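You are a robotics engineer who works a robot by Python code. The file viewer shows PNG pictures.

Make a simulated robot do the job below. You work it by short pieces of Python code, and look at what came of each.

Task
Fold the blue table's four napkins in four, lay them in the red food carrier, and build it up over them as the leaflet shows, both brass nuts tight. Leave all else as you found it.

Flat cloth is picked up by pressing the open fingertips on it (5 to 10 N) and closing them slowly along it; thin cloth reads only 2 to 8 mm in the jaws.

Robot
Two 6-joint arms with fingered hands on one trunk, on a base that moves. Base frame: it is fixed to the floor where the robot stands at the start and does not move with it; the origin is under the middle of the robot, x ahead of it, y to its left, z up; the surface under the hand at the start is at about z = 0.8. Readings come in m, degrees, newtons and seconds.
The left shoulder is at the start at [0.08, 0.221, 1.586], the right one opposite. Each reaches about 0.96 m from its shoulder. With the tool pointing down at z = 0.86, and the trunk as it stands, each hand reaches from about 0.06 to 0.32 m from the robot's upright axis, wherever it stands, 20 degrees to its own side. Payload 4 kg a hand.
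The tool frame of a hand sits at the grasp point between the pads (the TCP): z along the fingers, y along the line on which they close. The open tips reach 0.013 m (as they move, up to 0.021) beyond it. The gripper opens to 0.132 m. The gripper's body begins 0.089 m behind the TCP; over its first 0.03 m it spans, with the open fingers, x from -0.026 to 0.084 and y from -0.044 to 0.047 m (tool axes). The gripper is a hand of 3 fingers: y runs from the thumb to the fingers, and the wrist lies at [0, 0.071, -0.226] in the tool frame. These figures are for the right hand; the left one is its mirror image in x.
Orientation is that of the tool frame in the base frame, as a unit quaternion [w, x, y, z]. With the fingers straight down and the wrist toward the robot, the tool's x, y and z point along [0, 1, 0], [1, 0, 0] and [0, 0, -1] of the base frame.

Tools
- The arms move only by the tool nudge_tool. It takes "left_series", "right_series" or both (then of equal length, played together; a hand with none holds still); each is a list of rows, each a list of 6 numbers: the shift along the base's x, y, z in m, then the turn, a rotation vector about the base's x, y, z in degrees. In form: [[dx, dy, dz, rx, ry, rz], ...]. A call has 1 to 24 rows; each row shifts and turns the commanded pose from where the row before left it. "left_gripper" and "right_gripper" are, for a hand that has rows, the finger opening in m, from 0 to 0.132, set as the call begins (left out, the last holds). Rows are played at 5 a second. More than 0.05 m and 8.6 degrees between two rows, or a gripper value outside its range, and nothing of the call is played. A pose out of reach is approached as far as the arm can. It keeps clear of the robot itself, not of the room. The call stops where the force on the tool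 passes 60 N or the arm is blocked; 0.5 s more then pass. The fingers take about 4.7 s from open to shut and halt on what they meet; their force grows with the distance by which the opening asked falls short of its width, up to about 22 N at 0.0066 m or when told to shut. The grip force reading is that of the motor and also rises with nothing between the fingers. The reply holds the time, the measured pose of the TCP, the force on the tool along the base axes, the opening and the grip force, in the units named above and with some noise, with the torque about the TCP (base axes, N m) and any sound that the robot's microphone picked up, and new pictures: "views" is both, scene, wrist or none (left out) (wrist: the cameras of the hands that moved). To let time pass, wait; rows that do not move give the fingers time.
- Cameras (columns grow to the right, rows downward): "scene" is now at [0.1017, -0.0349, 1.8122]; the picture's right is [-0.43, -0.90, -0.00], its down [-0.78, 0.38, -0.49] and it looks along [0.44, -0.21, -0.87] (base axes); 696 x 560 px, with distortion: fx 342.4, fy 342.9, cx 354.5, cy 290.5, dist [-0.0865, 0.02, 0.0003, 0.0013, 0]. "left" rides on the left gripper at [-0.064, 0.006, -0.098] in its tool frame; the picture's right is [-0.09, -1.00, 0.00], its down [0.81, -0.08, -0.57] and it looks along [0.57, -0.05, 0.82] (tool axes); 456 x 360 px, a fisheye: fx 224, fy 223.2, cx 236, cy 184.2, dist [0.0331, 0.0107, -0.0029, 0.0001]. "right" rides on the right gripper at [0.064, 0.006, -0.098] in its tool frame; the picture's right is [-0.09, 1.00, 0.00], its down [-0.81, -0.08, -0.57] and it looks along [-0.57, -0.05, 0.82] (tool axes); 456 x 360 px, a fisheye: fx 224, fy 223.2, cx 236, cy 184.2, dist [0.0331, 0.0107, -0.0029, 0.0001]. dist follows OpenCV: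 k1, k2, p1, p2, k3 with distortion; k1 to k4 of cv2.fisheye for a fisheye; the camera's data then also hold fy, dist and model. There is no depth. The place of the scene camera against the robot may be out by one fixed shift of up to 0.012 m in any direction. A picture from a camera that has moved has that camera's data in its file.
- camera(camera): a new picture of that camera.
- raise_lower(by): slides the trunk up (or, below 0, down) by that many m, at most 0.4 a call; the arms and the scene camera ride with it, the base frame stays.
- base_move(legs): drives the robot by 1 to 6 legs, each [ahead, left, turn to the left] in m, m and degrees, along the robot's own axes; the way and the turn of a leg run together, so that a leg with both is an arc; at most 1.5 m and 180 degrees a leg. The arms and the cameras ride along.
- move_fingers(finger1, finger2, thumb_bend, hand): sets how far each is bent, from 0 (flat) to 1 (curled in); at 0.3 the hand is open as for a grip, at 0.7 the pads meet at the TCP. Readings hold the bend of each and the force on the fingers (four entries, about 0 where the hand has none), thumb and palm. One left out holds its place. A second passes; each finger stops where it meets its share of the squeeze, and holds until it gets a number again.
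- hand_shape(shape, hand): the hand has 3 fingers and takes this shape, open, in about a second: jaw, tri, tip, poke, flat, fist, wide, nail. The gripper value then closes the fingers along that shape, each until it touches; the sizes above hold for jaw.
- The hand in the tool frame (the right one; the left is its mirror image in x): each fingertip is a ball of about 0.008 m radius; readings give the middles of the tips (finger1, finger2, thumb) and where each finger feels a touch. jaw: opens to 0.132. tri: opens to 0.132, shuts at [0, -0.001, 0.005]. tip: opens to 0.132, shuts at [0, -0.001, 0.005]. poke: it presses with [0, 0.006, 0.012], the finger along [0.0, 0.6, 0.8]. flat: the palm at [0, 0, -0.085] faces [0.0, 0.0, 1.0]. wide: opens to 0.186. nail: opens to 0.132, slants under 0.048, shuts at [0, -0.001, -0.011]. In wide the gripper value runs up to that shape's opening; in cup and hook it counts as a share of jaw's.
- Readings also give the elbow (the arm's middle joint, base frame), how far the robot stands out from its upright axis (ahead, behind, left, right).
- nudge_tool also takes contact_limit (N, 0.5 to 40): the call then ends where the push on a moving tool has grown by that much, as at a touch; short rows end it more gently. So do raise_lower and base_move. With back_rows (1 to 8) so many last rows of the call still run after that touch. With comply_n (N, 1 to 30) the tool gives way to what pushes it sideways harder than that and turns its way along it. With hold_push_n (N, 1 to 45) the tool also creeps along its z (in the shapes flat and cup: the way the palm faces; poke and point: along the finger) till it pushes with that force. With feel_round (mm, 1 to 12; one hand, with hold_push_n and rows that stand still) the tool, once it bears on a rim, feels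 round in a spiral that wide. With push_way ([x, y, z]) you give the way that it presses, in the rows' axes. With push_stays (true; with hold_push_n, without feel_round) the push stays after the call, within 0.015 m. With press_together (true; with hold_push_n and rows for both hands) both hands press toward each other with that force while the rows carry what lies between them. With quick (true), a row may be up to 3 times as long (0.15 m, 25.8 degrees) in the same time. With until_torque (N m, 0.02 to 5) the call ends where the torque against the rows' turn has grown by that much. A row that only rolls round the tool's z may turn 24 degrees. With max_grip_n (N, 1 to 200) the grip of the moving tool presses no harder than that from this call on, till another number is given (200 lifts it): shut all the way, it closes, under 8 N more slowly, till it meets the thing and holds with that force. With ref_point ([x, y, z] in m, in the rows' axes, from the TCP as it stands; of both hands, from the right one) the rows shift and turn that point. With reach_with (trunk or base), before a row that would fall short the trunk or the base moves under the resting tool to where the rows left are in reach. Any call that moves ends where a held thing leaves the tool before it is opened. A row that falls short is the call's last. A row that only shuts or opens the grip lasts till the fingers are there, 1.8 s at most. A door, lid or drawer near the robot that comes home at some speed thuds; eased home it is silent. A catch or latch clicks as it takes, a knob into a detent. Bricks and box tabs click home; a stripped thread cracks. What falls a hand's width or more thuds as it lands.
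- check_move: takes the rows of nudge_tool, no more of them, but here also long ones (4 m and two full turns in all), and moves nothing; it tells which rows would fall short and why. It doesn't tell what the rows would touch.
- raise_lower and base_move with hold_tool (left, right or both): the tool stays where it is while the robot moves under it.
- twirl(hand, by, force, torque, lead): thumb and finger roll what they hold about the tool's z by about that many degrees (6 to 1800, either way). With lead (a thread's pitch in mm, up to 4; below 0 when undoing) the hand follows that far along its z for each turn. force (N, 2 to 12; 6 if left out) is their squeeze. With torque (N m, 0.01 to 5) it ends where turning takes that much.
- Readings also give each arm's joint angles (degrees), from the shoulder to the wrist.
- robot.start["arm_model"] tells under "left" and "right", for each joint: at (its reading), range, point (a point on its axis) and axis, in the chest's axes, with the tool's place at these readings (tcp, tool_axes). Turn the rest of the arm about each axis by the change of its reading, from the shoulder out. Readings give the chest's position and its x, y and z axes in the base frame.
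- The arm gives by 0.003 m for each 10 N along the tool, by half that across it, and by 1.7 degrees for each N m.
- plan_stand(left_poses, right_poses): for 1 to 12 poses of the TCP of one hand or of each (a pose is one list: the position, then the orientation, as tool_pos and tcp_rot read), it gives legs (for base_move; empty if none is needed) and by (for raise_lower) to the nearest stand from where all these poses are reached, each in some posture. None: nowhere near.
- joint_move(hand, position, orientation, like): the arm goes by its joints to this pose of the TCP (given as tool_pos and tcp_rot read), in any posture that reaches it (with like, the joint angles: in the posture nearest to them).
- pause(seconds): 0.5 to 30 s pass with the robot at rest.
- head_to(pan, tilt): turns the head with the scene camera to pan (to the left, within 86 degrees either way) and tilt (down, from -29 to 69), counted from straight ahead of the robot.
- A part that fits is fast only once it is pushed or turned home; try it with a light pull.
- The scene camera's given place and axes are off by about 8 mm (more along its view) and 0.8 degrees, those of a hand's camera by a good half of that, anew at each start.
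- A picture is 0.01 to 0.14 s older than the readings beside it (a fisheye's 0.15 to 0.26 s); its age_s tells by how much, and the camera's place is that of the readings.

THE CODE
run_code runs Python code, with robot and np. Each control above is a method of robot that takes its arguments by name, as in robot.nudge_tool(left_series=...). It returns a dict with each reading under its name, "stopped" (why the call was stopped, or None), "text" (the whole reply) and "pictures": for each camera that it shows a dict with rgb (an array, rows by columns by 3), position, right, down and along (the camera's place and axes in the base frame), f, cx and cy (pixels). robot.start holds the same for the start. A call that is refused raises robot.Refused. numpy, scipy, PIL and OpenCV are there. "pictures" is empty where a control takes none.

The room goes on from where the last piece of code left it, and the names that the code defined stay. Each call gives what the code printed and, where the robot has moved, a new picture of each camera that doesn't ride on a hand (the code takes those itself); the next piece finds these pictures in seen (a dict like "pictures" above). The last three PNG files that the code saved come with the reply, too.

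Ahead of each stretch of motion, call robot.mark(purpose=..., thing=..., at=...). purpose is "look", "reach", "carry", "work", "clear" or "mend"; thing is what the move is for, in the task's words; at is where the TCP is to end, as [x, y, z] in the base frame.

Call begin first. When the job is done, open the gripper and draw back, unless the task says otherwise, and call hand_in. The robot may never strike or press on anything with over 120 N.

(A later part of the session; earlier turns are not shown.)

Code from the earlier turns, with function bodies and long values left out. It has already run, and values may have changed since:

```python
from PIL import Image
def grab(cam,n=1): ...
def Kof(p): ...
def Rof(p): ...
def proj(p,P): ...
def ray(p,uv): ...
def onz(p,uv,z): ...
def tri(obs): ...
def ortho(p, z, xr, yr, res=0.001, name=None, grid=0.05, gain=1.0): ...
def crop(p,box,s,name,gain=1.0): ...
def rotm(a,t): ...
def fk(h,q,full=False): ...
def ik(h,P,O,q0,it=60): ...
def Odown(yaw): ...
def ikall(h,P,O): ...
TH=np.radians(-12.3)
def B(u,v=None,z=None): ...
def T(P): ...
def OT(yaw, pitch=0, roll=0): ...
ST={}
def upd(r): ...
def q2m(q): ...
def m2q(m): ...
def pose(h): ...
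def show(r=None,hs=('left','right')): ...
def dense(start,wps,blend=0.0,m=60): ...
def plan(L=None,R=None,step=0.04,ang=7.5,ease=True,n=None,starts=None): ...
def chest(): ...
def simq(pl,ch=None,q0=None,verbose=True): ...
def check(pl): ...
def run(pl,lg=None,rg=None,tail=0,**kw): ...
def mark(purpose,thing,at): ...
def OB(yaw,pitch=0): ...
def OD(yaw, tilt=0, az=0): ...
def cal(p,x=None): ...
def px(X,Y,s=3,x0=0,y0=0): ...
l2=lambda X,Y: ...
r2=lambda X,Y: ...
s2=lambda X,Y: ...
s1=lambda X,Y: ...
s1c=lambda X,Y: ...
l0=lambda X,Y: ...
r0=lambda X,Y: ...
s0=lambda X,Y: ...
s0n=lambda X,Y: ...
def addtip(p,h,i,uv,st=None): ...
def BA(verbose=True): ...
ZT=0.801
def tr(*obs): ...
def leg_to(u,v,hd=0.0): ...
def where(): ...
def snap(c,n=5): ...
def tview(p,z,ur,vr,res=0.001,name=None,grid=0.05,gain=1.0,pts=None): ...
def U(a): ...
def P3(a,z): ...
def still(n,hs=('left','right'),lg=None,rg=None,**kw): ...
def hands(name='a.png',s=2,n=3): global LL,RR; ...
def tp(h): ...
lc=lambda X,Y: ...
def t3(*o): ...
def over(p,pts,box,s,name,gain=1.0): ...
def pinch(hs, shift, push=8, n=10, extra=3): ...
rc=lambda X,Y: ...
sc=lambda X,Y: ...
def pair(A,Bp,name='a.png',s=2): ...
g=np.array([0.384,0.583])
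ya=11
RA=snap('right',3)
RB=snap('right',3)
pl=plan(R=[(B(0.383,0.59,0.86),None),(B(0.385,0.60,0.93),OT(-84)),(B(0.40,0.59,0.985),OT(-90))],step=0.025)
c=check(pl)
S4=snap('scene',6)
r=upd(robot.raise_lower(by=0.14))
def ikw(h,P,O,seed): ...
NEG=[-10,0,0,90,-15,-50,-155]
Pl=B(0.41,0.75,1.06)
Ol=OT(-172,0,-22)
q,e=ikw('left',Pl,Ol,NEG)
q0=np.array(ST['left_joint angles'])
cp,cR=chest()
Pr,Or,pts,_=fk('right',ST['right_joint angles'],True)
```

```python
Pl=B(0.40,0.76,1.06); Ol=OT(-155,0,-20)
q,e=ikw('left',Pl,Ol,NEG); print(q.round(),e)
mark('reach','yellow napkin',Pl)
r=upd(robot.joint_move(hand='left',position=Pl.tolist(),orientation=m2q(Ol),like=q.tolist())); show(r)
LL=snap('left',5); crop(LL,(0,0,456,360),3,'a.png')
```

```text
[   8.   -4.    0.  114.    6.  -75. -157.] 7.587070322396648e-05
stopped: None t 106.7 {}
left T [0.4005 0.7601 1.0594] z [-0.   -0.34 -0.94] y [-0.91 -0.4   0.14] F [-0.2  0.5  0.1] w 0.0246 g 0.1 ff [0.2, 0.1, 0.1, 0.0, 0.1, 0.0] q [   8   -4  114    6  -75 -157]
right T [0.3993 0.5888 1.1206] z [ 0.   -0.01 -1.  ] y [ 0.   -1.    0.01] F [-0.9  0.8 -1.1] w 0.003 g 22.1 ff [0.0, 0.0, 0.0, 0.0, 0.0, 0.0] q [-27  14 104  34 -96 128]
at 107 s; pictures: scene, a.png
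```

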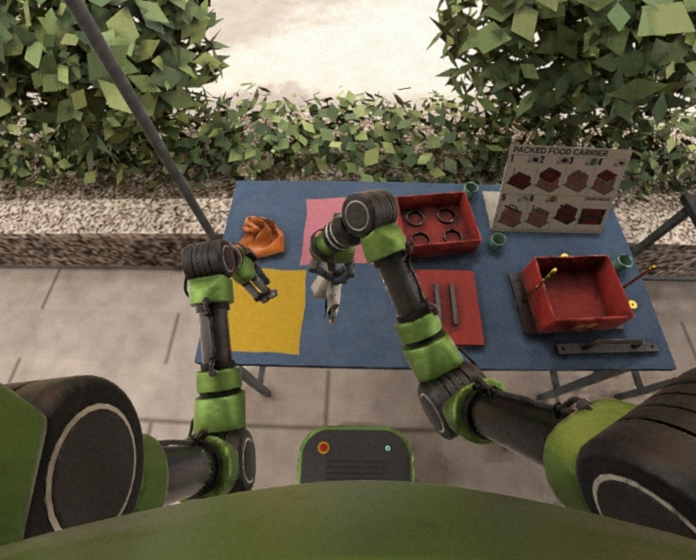

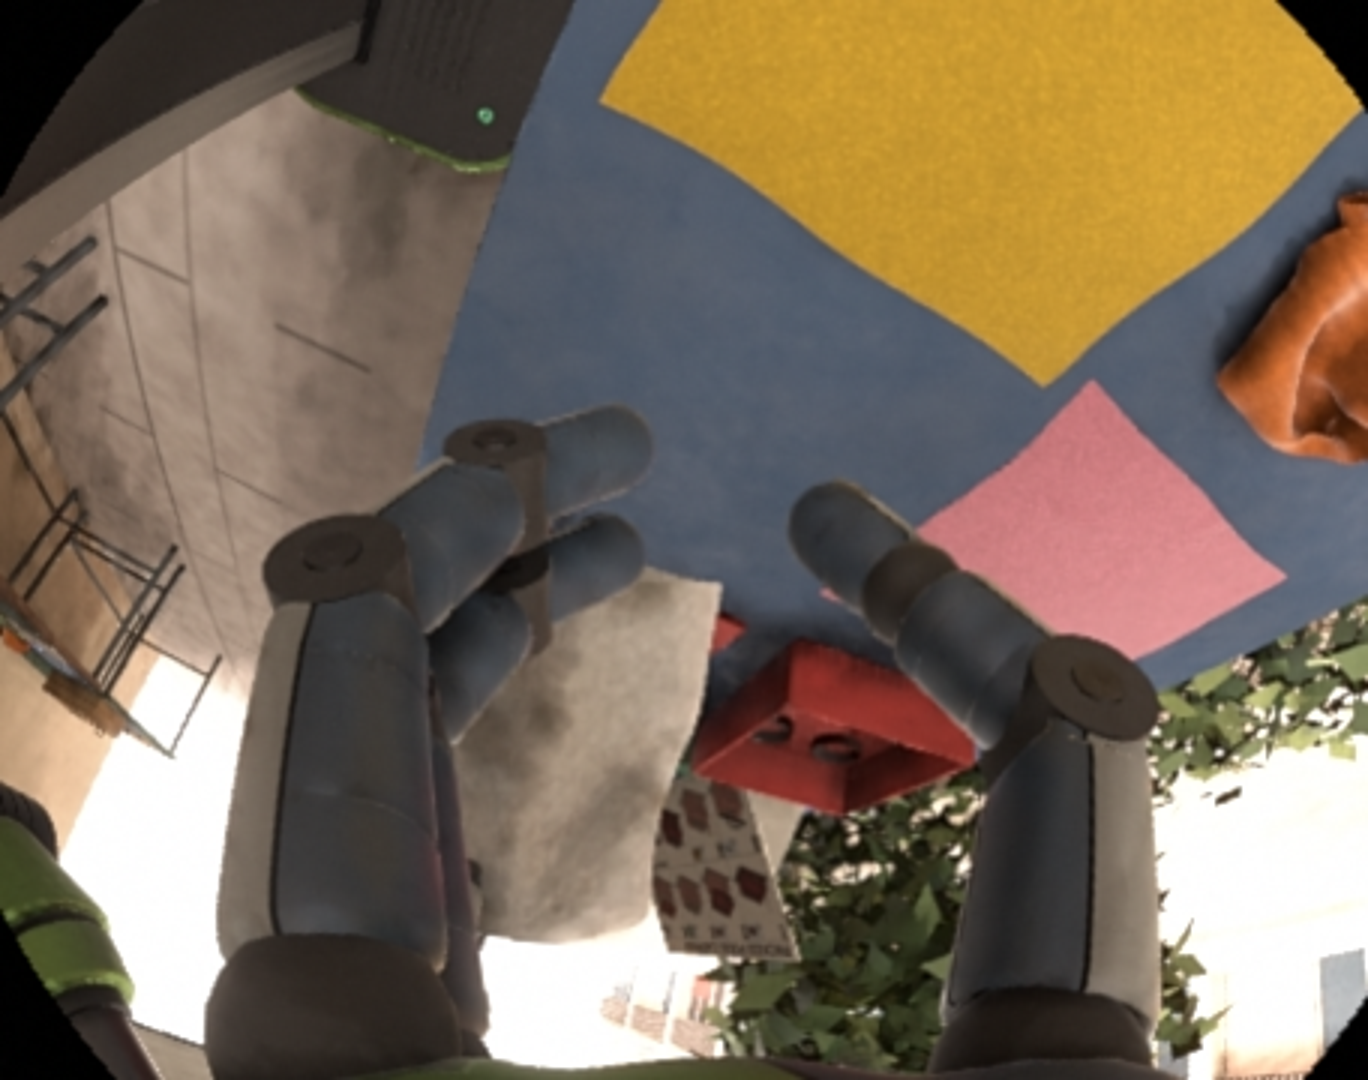

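```python
def onv(p,uv,v):
    d=T(ray(p,uv)); o=T(p['position']); return o+d*((v-o[1])/d[:,1])[:,None]
print(onv(LL,[px(720,585),px(650,567),px(655,915),px(500,935)],0.605).round(3))
def chest_at(u,v,z,hd=0): return B(u,v,z),rotm([0,0,1],TH+np.radians(hd))
def moved(h,ch):
    cp,cR=chest(); P,O=pose(h); return ch[0]+ch[1]@cR.T@(P-cp), ch[1]@cR.T@O
BY=3.7
ch=chest_at(0.02,0.15,1.576)
W=[(B(0.40,0.10,1.115),OT(-90,0,-4)),(B(0.385,-0.05,1.11),OT(-92,0,-12)),(B(0.44,-0.17,1.10),OT(-90,0,-18)),(B(0.505,-0.228,1.075),OT(-90+BY,0,-22)),(B(0.506,-0.24,0.985),OT(-90+BY,0,-22))]
W2=[(B(0.505,-0.222,0.945),OT(-90+BY,0,-18)),(B(0.502,-0.16,0.88),OT(-90+BY,0,-9)),(B(0.499,-0.10,0.842),OT(-90+BY,0,0))]
pl=plan(R=W+W2,starts={'right':moved('right',ch)}); simq(pl,ch)
```

```text
[[0.467 0.605 0.955]
 [0.432 0.605 0.962]
 [0.469 0.605 1.105]
 [0.416 0.605 1.127]]
right n 22 maxerr 0.0514 at 12 min [ -27  -10   60   17 -115   65] max [ 20  14 131  38 -86 128] end [ 14  11  60  38 -86  65]
at 107 s; pictures: none, as the robot has not moved
```

```python
W=[(B(0.40,0.06,1.115),OT(-90,4,-4)),(B(0.39,-0.05,1.11),OT(-92,8,-10)),(B(0.44,-0.16,1.10),OT(-92,10,-14)),(B(0.503,-0.222,1.06),OT(-90+BY,6,-18)),(B(0.506,-0.238,0.995),OT(-90+BY,0,-20))]
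W2=[(B(0.505,-0.222,0.955),OT(-90+BY,0,-17)),(B(0.502,-0.16,0.885),OT(-90+BY,0,-9)),(B(0.499,-0.10,0.842),OT(-90+BY,0,0))]
for u,v in ((0.02,0.1),(0.0,0.05),(-0.01,0.08),(0.0,0.0)):
    ch=chest_at(u,v,1.576); print(u,v,T(moved('right',ch)[0]).round(3))
    pl=plan(R=W+W2,starts={'right':moved('right',ch)}); simq(pl,ch)
```

```text
0.02 0.1 [0.5   0.15  1.121]
right n 20 maxerr 0.0000 at 19 min [ -27  -14   63   20 -113   70] max [ 15  14 134  40 -83 128] end [  7   9  63  40 -83  70]
0.0 0.05 [0.48  0.1   1.121]
right n 19 maxerr 0.0000 at 18 min [ -29   -9   58   20 -110   74] max [  8  14 129  41 -78 128] end [  0  12  58  41 -78  74]
-0.01 0.08 [0.47  0.13  1.121]
right n 19 maxerr 0.0000 at 18 min [ -27   -9   55   20 -111   71] max [ 11  14 129  40 -79 128] end [  4  14  55  40 -79  71]
0.0 0.0 [0.48  0.05  1.121]
right n 19 maxerr 0.0000 at 18 min [ -35   -6   58   20 -107   79] max [  1  14 127  42 -73 132] end [ -7  13  58  42 -73  79]
at 107 s; pictures: none, as the robot has not moved
```

```python
mark('carry','white napkin',B(0.499,-0.10,0.842))
r=upd(robot.base_move(legs=[leg_to(0.0,0.11)])); print(r['stopped']); where()
W=[(B(0.385,0.06,1.115),OT(-90,4,-4)),(B(0.385,-0.055,1.11),OT(-92,8,-10)),(B(0.44,-0.15,1.105),OT(-92,10,-14)),(B(0.503,-0.212,1.075),OT(-90+BY,7,-18)),(B(0.506,-0.228,1.01),OT(-90+BY,0,-20))]
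pl=plan(R=W,step=0.035); simq(pl); c=check(pl); assert 'fall short' not in c['text']
r=run(pl); show(r); hands(n=4); S4=snap('scene',6); crop(S4,(350,170,600,400),4,'c.png')
```

```text
None
base [-0.002   0.1061] hd -0.4 chest z 1.576
right n 17 maxerr 0.0000 at 16 min [ -27  -12   91   20 -114   77] max [ 14  14 132  35 -96 128] end [  14   10   91   20 -108   77]
every row is in reach
right fingertips at the last pose, as now bent (base frame): [[0.457, -0.337, 1.006], [0.433, -0.333, 1.007], [0.447, -0.32, 1.003]]
stopped: None t 114.3 {"right joints allow a turn about the tool's z of": [90.0, -10.0]}
left T [0.4859 0.3318 1.0599] z [-0.01 -0.34 -0.94] y [-0.91 -0.38  0.15] F [-0.5  1.3  0. ] w 0.0246 g 0.0 ff [0.0, 0.1, 0.1, 0.1, 0.1, 0.1] q [   8   -4  114    6  -75 -157]
right T [ 0.5065 -0.2301  1.01  ] z [ 0.   -0.34 -0.94] y [ 0.07 -0.94  0.34] F [-0.1  1.5  0. ] w 0.003 g 21.9 ff [0.0, 0.0, 0.0, 0.0, 0.0, 0.0] q [  14   10   92   20 -108   78]
at 115 s; pictures: scene, a.png, c.png
```

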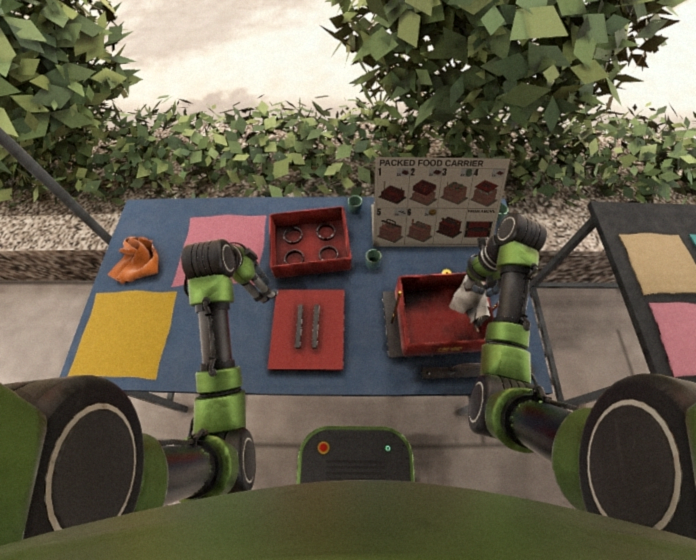

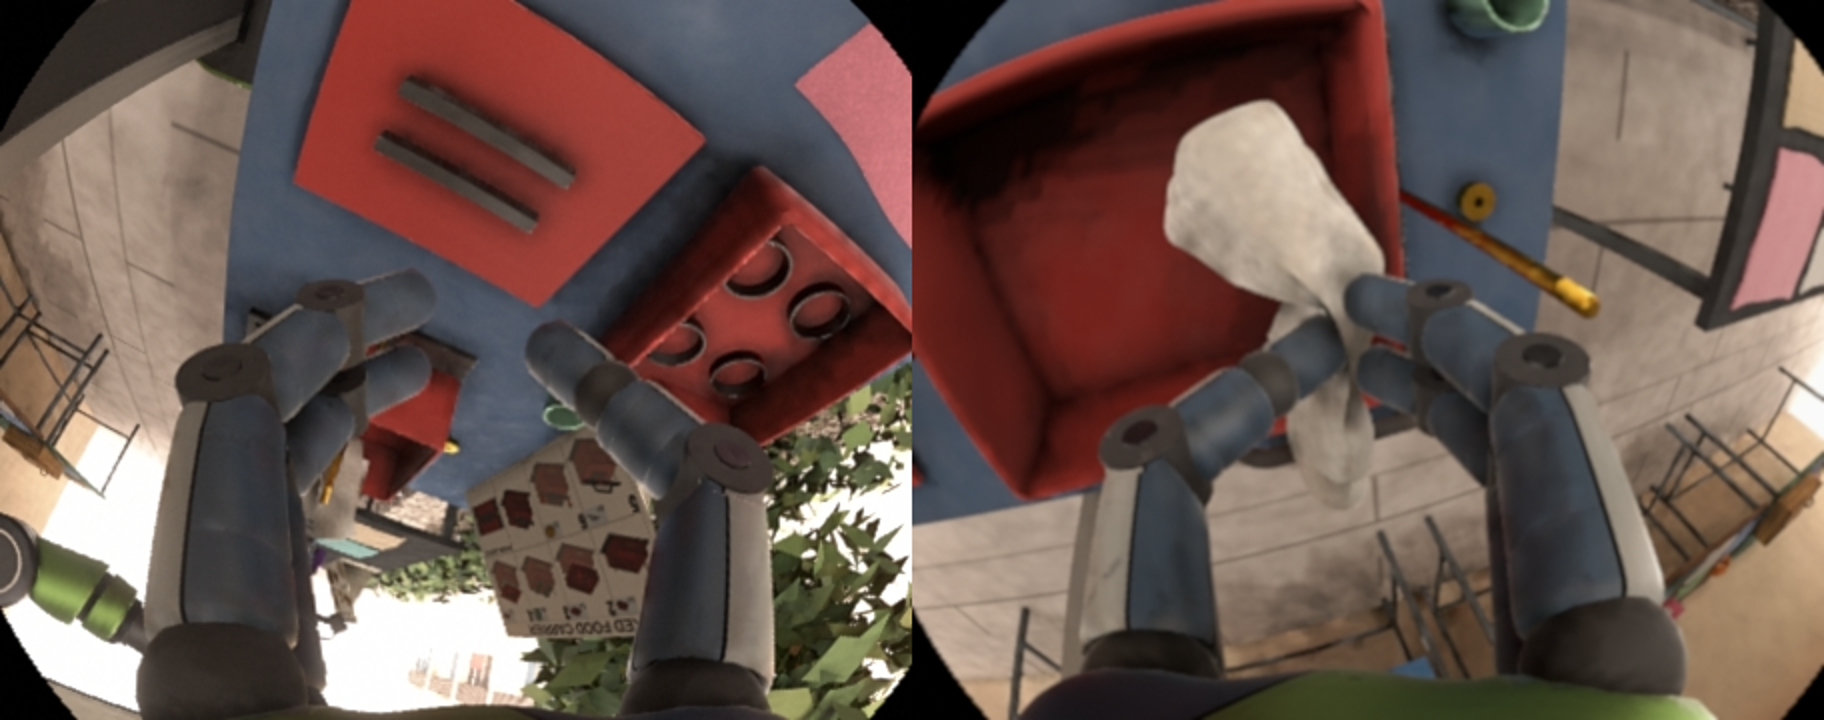

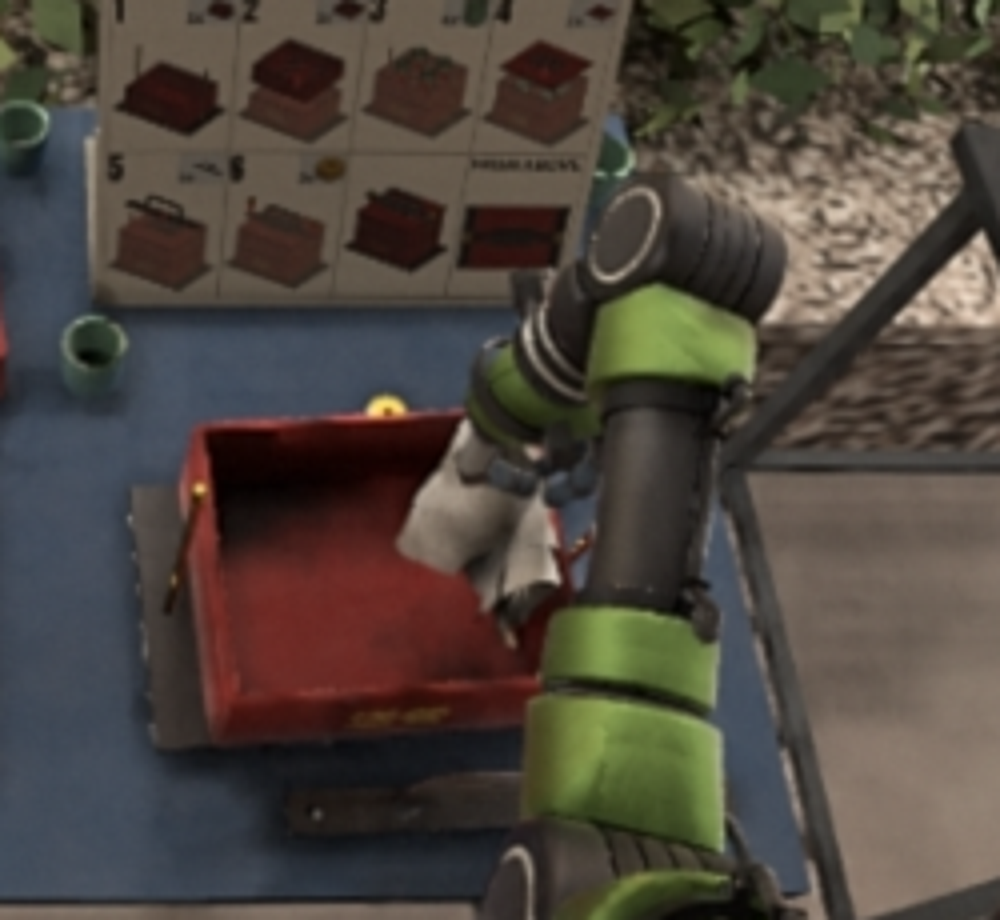

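```python
W=[(B(0.503,-0.16,1.008),OT(-90+BY,0,-8)),(B(0.500,-0.085,0.998),OT(-90+BY,0,4))]
W2=[(B(0.500,-0.088,0.975),OT(-90+BY,0,4)),(B(0.502,-0.112,0.945),OT(-90+BY,0,1)),(B(0.505,-0.16,0.89),OT(-90+BY,0,-7)),(B(0.508,-0.206,0.843),OT(-90+BY,0,-13))]
pl=plan(R=W,step=0.03); simq(pl); r=run(pl); S5=snap('scene',3)
pl=plan(R=W2,step=0.018); simq(pl); c=check(pl); assert 'fall short' not in c['text']
r=run(pl); show(r,('right',)); RR=snap('right',4); crop(RR,(0,0,456,360),2.5,'a.png',1.2); S4=snap('scene',6)
Image.fromarray(np.hstack([S5['rgb'][230:380,370:540],S4['rgb'][230:380,370:540]])).resize((1700,750),Image.BICUBIC).save('c.png')
```

```text
right n 6 maxerr 0.0000 at 0 min [   8    7   90   20 -109   77] max [  14   10   92   44 -104   87] end [   8    7   90   44 -104   87]
right n 13 maxerr 0.0001 at 1 min [   8    7   56   26 -104   66] max [ 15  16  91  44 -82  87] end [ 15  16  56  26 -82  66]
every row is in reach
right fingertips at the last pose, as now bent (base frame): [[0.463, -0.314, 0.838], [0.439, -0.31, 0.839], [0.454, -0.297, 0.836]]
stopped: None t 120.4 {"right joints allow a turn about the tool's z of": [90.0, -260.0]}
right T [ 0.5071 -0.2063  0.8429] z [-0.   -0.22 -0.98] y [ 0.06 -0.97  0.22] F [-0.2  1.5  0.5] w 0.003 g 22.4 ff [0.1, 0.0, 0.0, 0.1, 0.1, 0.0] q [ 15  15  56  26 -82  66]
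at 120 s; pictures: scene, a.png, c.png
```

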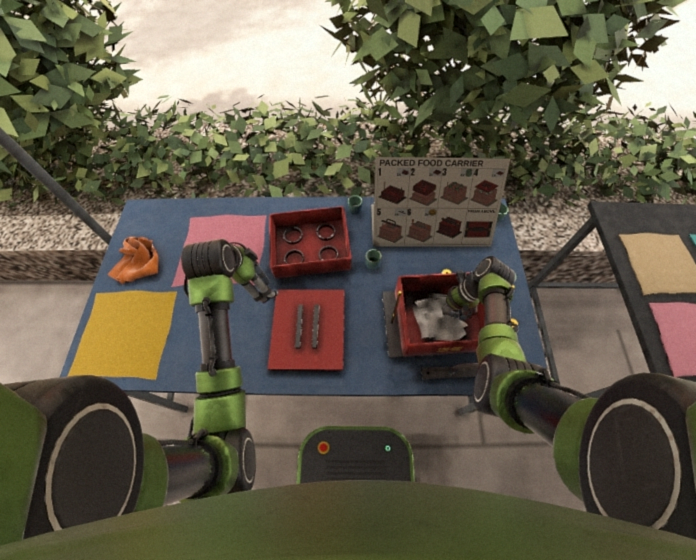

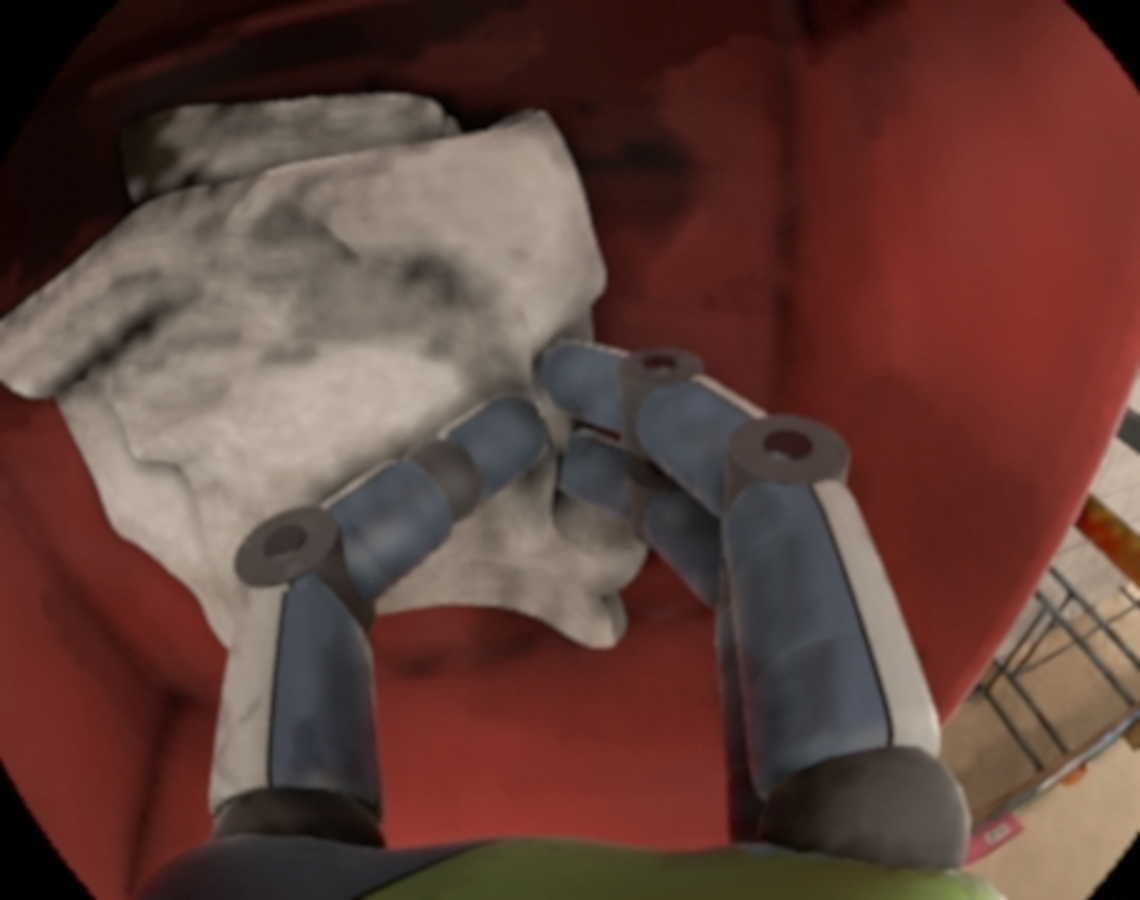

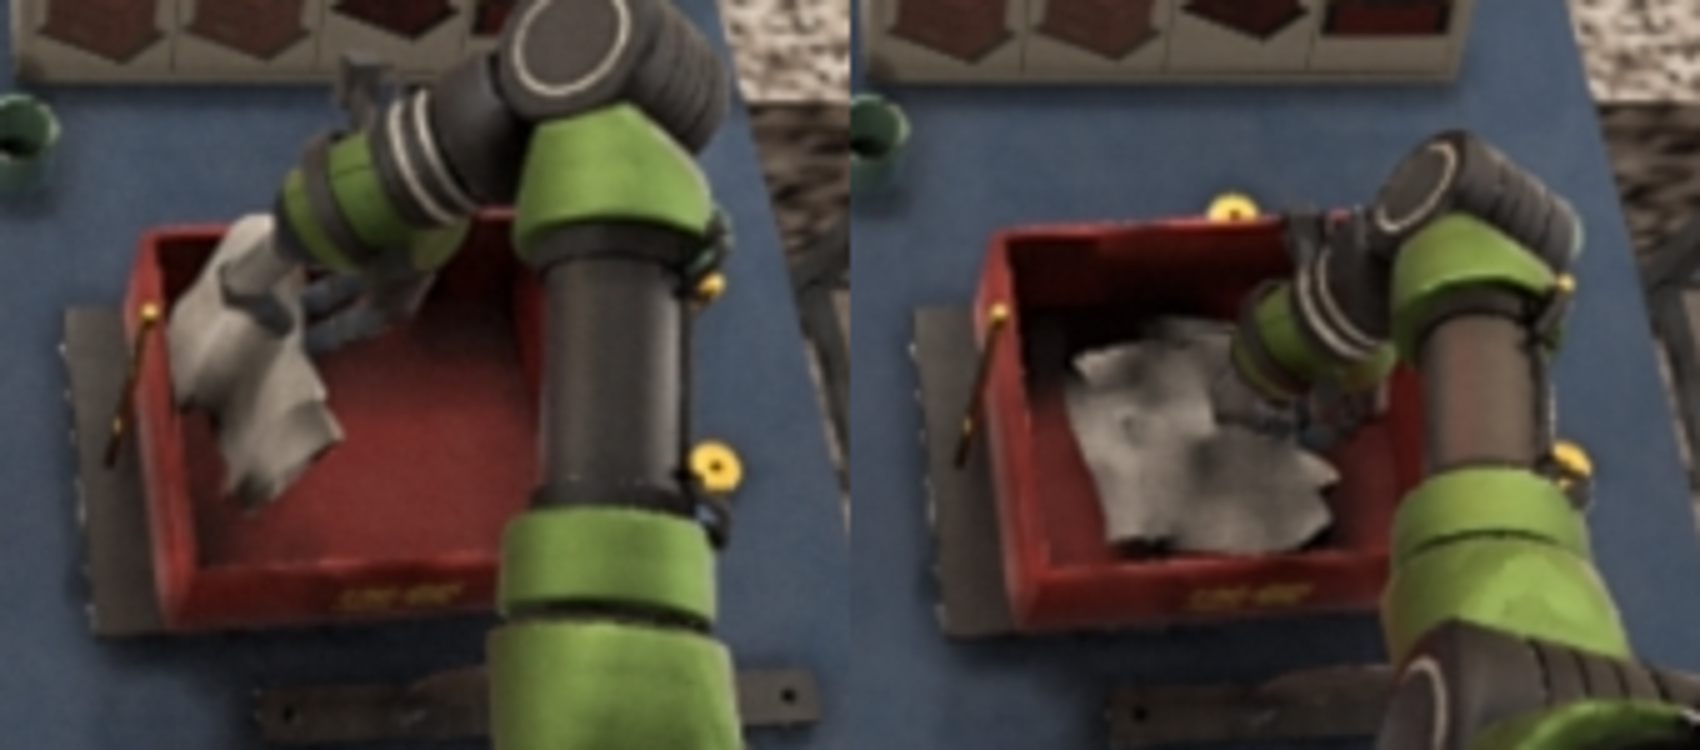

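```python
tview(RR,0.82,(0.38,0.63),(-0.28,-0.01),0.0003,'a.png',grid=0.02,gain=1.5); tview(S4,0.82,(0.38,0.63),(-0.28,-0.01),0.0003,'b.png',grid=0.02,gain=1.5)
```

```text
at 120 s; pictures: a.png, b.png
```

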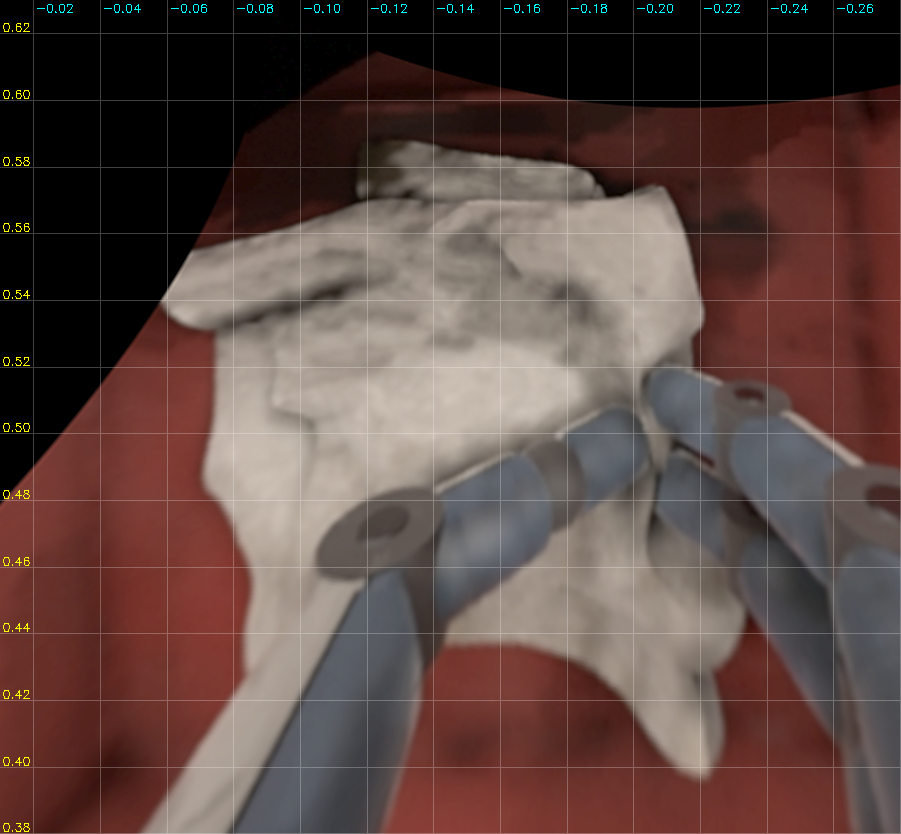

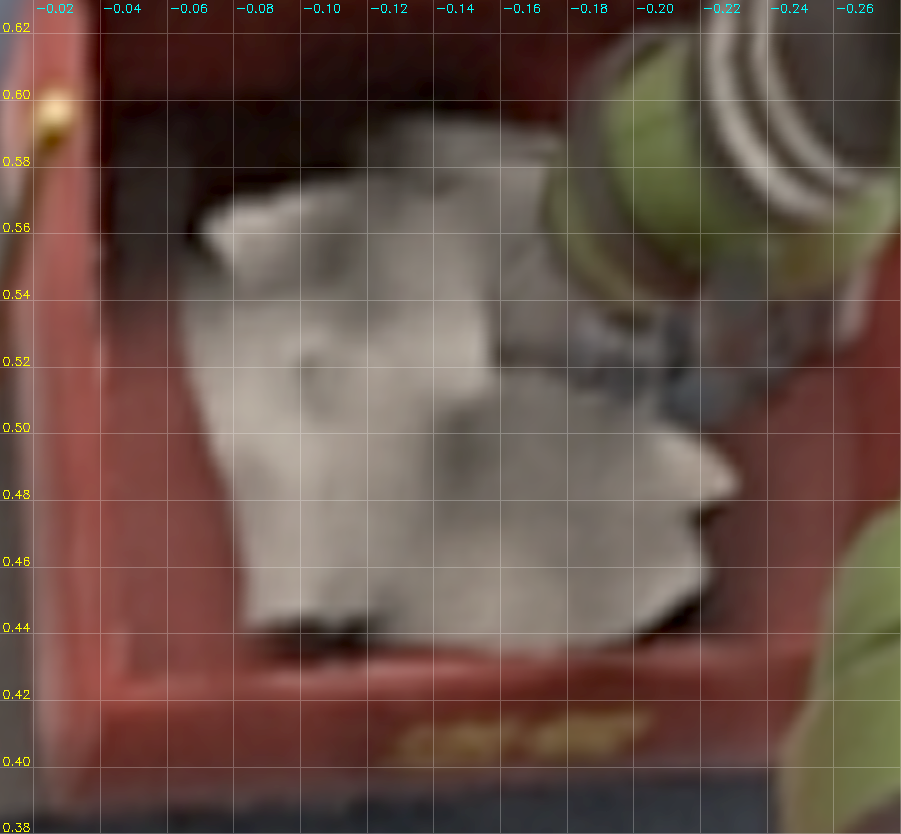

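```python
mark('mend','white napkin',B(0.42,0.54,0.83))
W=[(B(0.504,-0.17,0.90),OT(-90+BY,0,-8)),(B(0.50,-0.14,1.0),OT(-90+BY,0,-6)),(B(0.485,-0.13,1.105),OT(-92,8,-8)),(B(0.385,-0.06,1.115),OT(-92,8,-6)),(B(0.385,0.06,1.12),OT(-90,4,0)),(B(0.42,0.08,1.12),OT(-90,0,0))]
pl=plan(R=W,step=0.04); simq(pl); c=check(pl); assert 'fall short' not in c['text']
r=run(pl); show(r,('right',))
r=upd(robot.base_move(legs=[leg_to(0.0,0.60)])); print(r['stopped']); where(); show()
hands(n=3)
```

```text
right n 16 maxerr 0.0000 at 2 min [ -19  -11   56   26 -112   66] max [ 15  15 132  38 -82 124] end [ -19    2  119   38 -102  124]
every row is in reach
right fingertips at the last pose, as now bent (base frame): [[0.439, -0.016, 1.115], [0.416, -0.011, 1.115], [0.431, 0.002, 1.117]]
stopped: None t 124.4 {"right joints allow a turn about the tool's z of": [50.0, -20.0]}
right T [0.4206 0.0802 1.1203] z [ 0. -0. -1.] y [ 0. -1.  0.] F [-0.   0.5 -0.2] w 0.0027 g 21.8 ff [0.0, 0.0, 0.0, 0.0, 0.1, 0.0] q [ -20    2  120   38 -102  124]
None
base [2.000e-04 5.973e-01] hd 0.2 chest z 1.576
left T [0.4847 0.8204 1.0597] z [-0.01 -0.34 -0.94] y [-0.91 -0.39  0.15] F [-0.2  1.1 -0.2] w 0.0246 g 0.1 ff [0.0, 0.0, 0.0, 0.0, 0.1, 0.0] q [   8   -4  114    6  -75 -157]
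right T [0.4209 0.5682 1.1204] z [ 0. -0. -1.] y [ 0.01 -1.    0.  ] F [-0.3  0.4 -0.3] w 0.0027 g 21.9 ff [0.0, 0.0, 0.1, 0.0, 0.1, 0.0] q [ -20    2  120   38 -102  124]
at 130 s; pictures: scene, a.png
```

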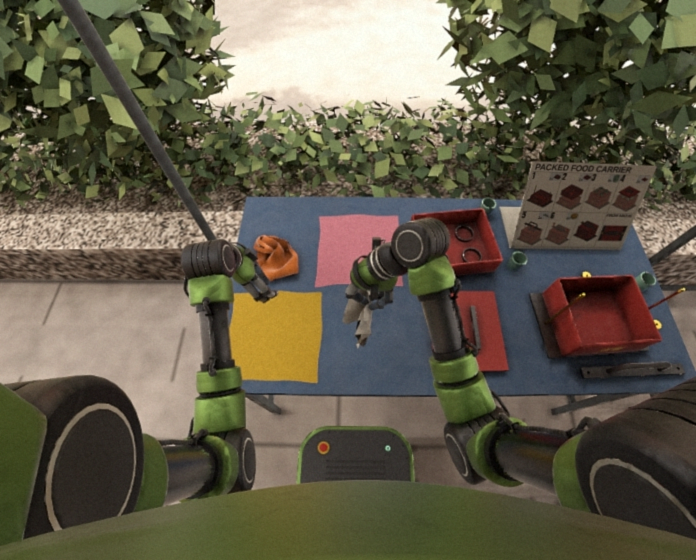

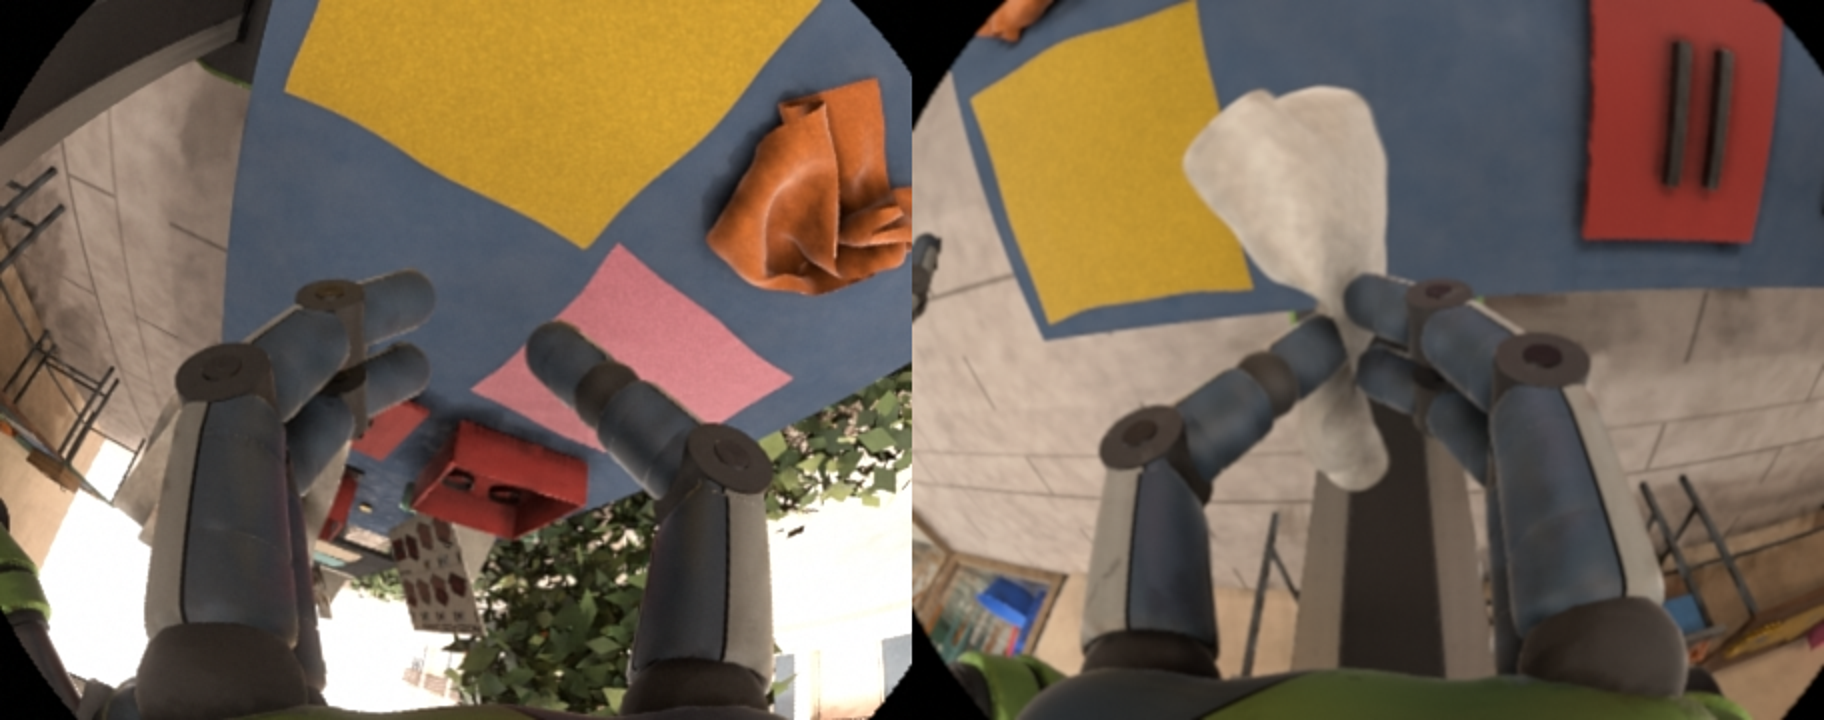

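```python
r=upd(robot.raise_lower(by=-0.12)); where()
W=[(B(0.45,0.665,0.985),OT(-90,0,4)),(B(0.45,0.66,0.96),OT(-90,0,6)),(B(0.45,0.63,0.925),OT(-90,0,8)),(B(0.45,0.57,0.868),OT(-90,0,12)),(B(0.45,0.515,0.83),OT(-90,0,15))]
pl=plan(R=W,step=0.02); simq(pl); c=check(pl); assert 'fall short' not in c['text']
r=run(pl); r=still(4,('right',),rg=0.03)
pl=plan(R=[(B(0.45,0.505,0.86),OT(-90,0,12)),(B(0.45,0.47,0.93),OT(-90,0,10))],step=0.03); r=run(pl); show(r)
hands(n=4); S4=snap('scene',8); tview(S4,0.808,(0.3,0.6),(0.43,0.75),0.0004,'c.png',grid=0.02); tview(LL,0.808,(0.3,0.6),(0.43,0.75),0.0004,'b.png',grid=0.02)
```

```text
base [1.000e-04 5.974e-01] hd 0.2 chest z 1.456
right n 18 maxerr 0.0001 at 1 min [ -28   -1   89   38 -102   89] max [ -2   9 120  55 -84 127] end [ -2  -1  89  55 -87  89]
every row is in reach
right fingertips at the last pose, as now bent (base frame): [[0.56, 0.403, 0.823], [0.537, 0.408, 0.823], [0.552, 0.42, 0.829]]
stopped: None t 139.7 {"right joints allow a turn about the tool's z of": [70.0, -20.0]}
left T [0.4843 0.82   0.9398] z [-0.01 -0.34 -0.94] y [-0.91 -0.39  0.15] F [-0.3  1.2  0.5] w 0.0246 g 0.0 ff [0.0, 0.0, 0.0, 0.0, 0.0, 0.1] q [   8   -4  114    6  -75 -157]
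right T [0.4501 0.4701 0.9297] z [ 0.    0.17 -0.98] y [-0.   -0.98 -0.17] F [ 0.2  0.5 -1.5] w 0.0305 g 0.2 ff [0.0, 0.0, 0.0, 0.1, 0.1, 0.0] q [   2   -1  108   51 -102  101]
at 140 s; pictures: scene, a.png, c.png, b.png
```

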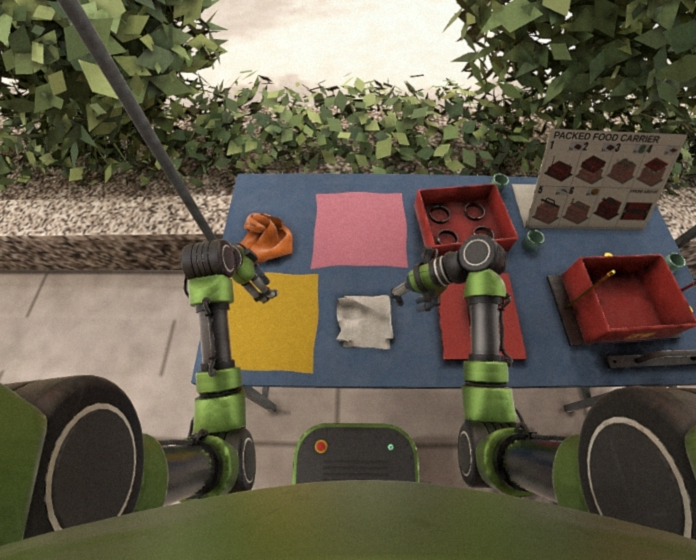

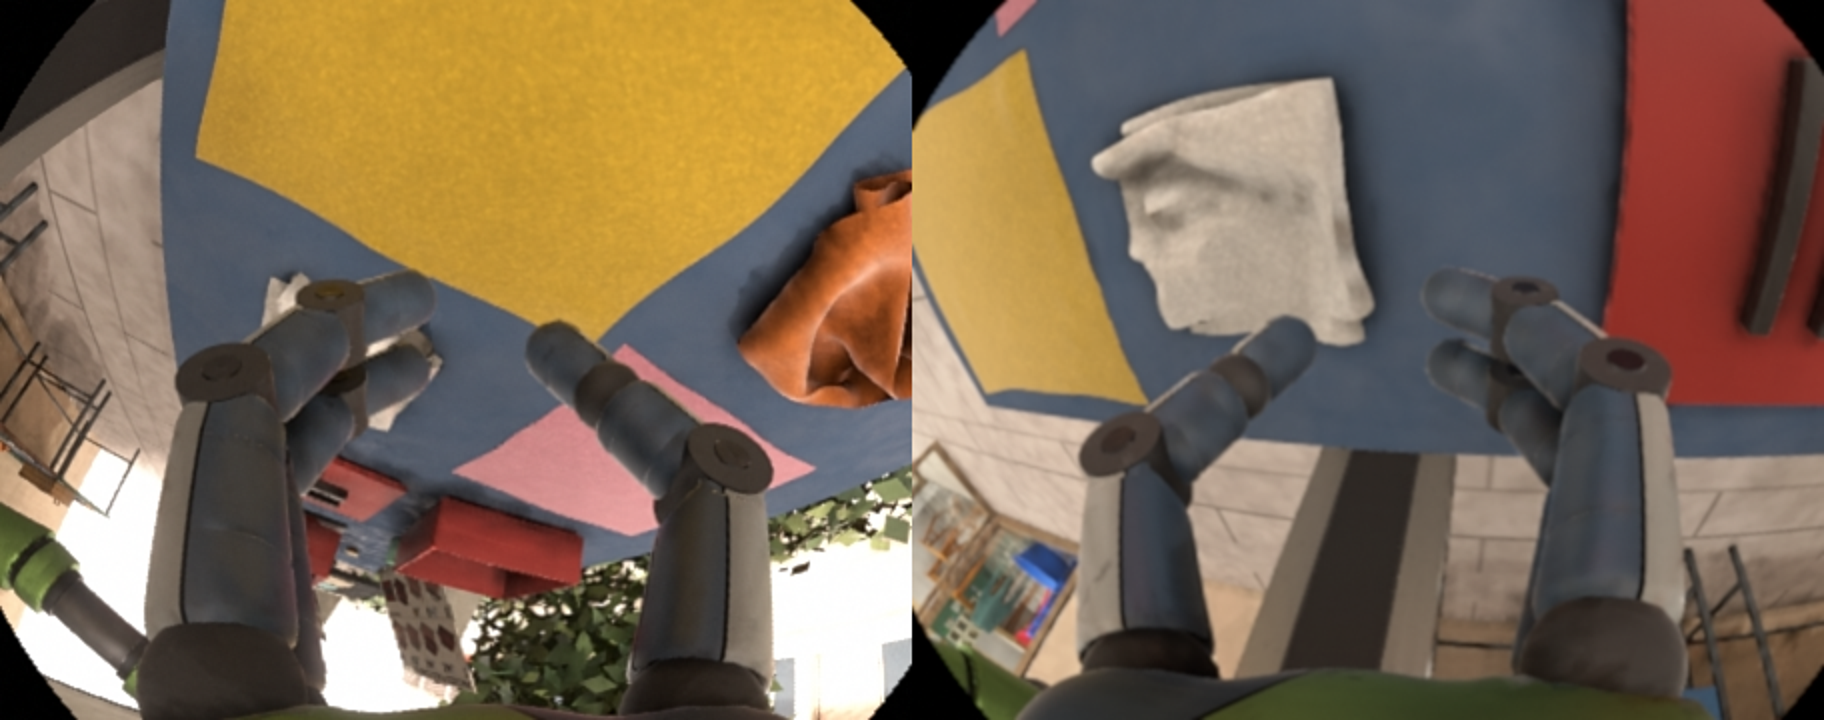

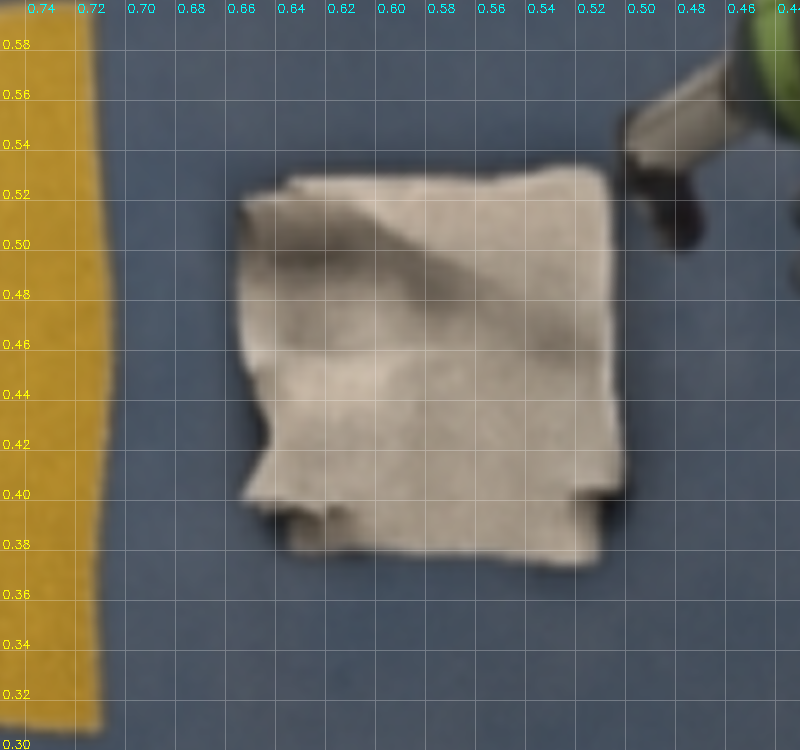

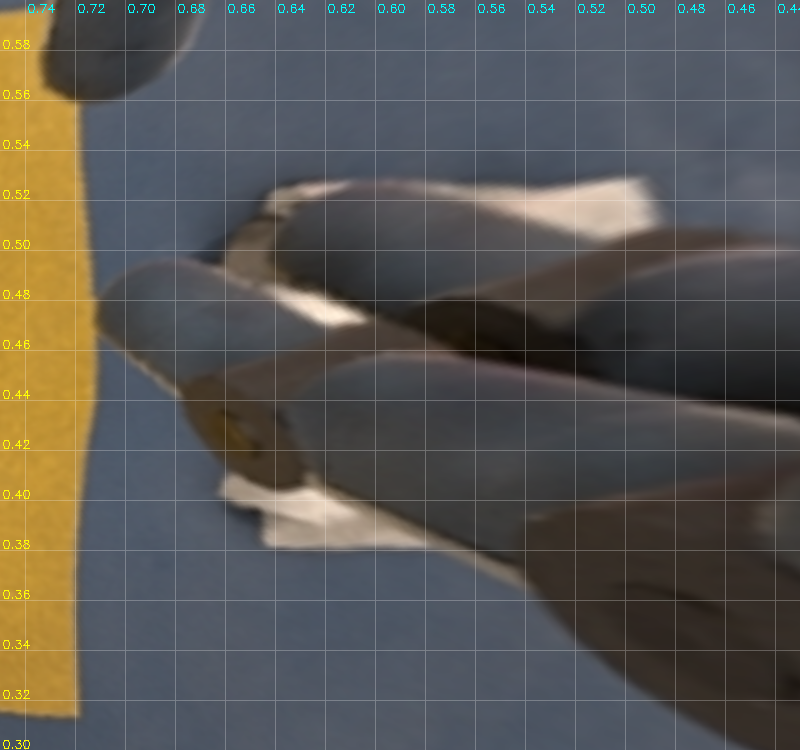

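```python
Pr=B(0.43,0.43,0.94); Or=OT(170,0,0)
q,e=ikw('right',Pr,Or,NEG); print(q.round(),e)
q0=np.array(ST['right_joint angles']); cp,cR=chest()
print(np.array([T(cp+cR@fk('right',q0+(q-q0)*s)[0]) for s in np.linspace(0,1,9)]).round(3))
assert e<1e-3
mark('reach','yellow napkin',B(0.452,0.728,0.815))
r=upd(robot.joint_move(hand='right',position=Pr.tolist(),orientation=m2q(Or),like=q.tolist())); show(r,('right',))
r=upd(robot.base_move(legs=[leg_to(0.0,0.853,0.5)])); print(r['stopped']); where(); show()
hands(n=4); S4=snap('scene',8); tview(S4,ZT,(0.25,0.9),(0.45,1.1),0.0006,'c.png')
```

```text
[ -13.  -13.    0.  123.  -15.  -73. -157.] 5.607416346366302e-05
[[0.449 0.47  0.931]
 [0.503 0.463 0.934]
 [0.542 0.472 0.957]
 [0.555 0.498 0.985]
 [0.541 0.528 0.999]
 [0.507 0.547 0.991]
 [0.468 0.537 0.967]
 [0.439 0.496 0.943]
 [0.43  0.43  0.94 ]]
stopped: None t 145.2 {}
right T [0.4298 0.4302 0.9402] z [-0.  0. -1.] y [-0.99  0.17  0.  ] F [-0.3  0.  -0.2] w 0.0305 g 0.0 ff [0.0, 0.0, 0.0, 0.1, 0.1, 0.0] q [ -13  -13  123  -15  -74 -157]
None
base [2.000e-04 8.609e-01] hd 0.1 chest z 1.4563
left T [0.4866 1.0795 0.9397] z [-0.01 -0.34 -0.94] y [-0.91 -0.39  0.15] F [-0.3  1.3  0.3] w 0.0246 g 0.1 ff [0.0, 0.0, 0.0, 0.1, 0.1, 0.0] q [   8   -4  114    6  -75 -157]
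right T [0.431  0.6902 0.94  ] z [-0.  0. -1.] y [-0.98  0.18  0.  ] F [-0.2  0.2  0.1] w 0.0305 g 0.0 ff [0.0, 0.1, 0.1, 0.0, 0.0, 0.0] q [ -13  -13  123  -15  -73 -157]
at 148 s; pictures: scene, a.png, c.png
```

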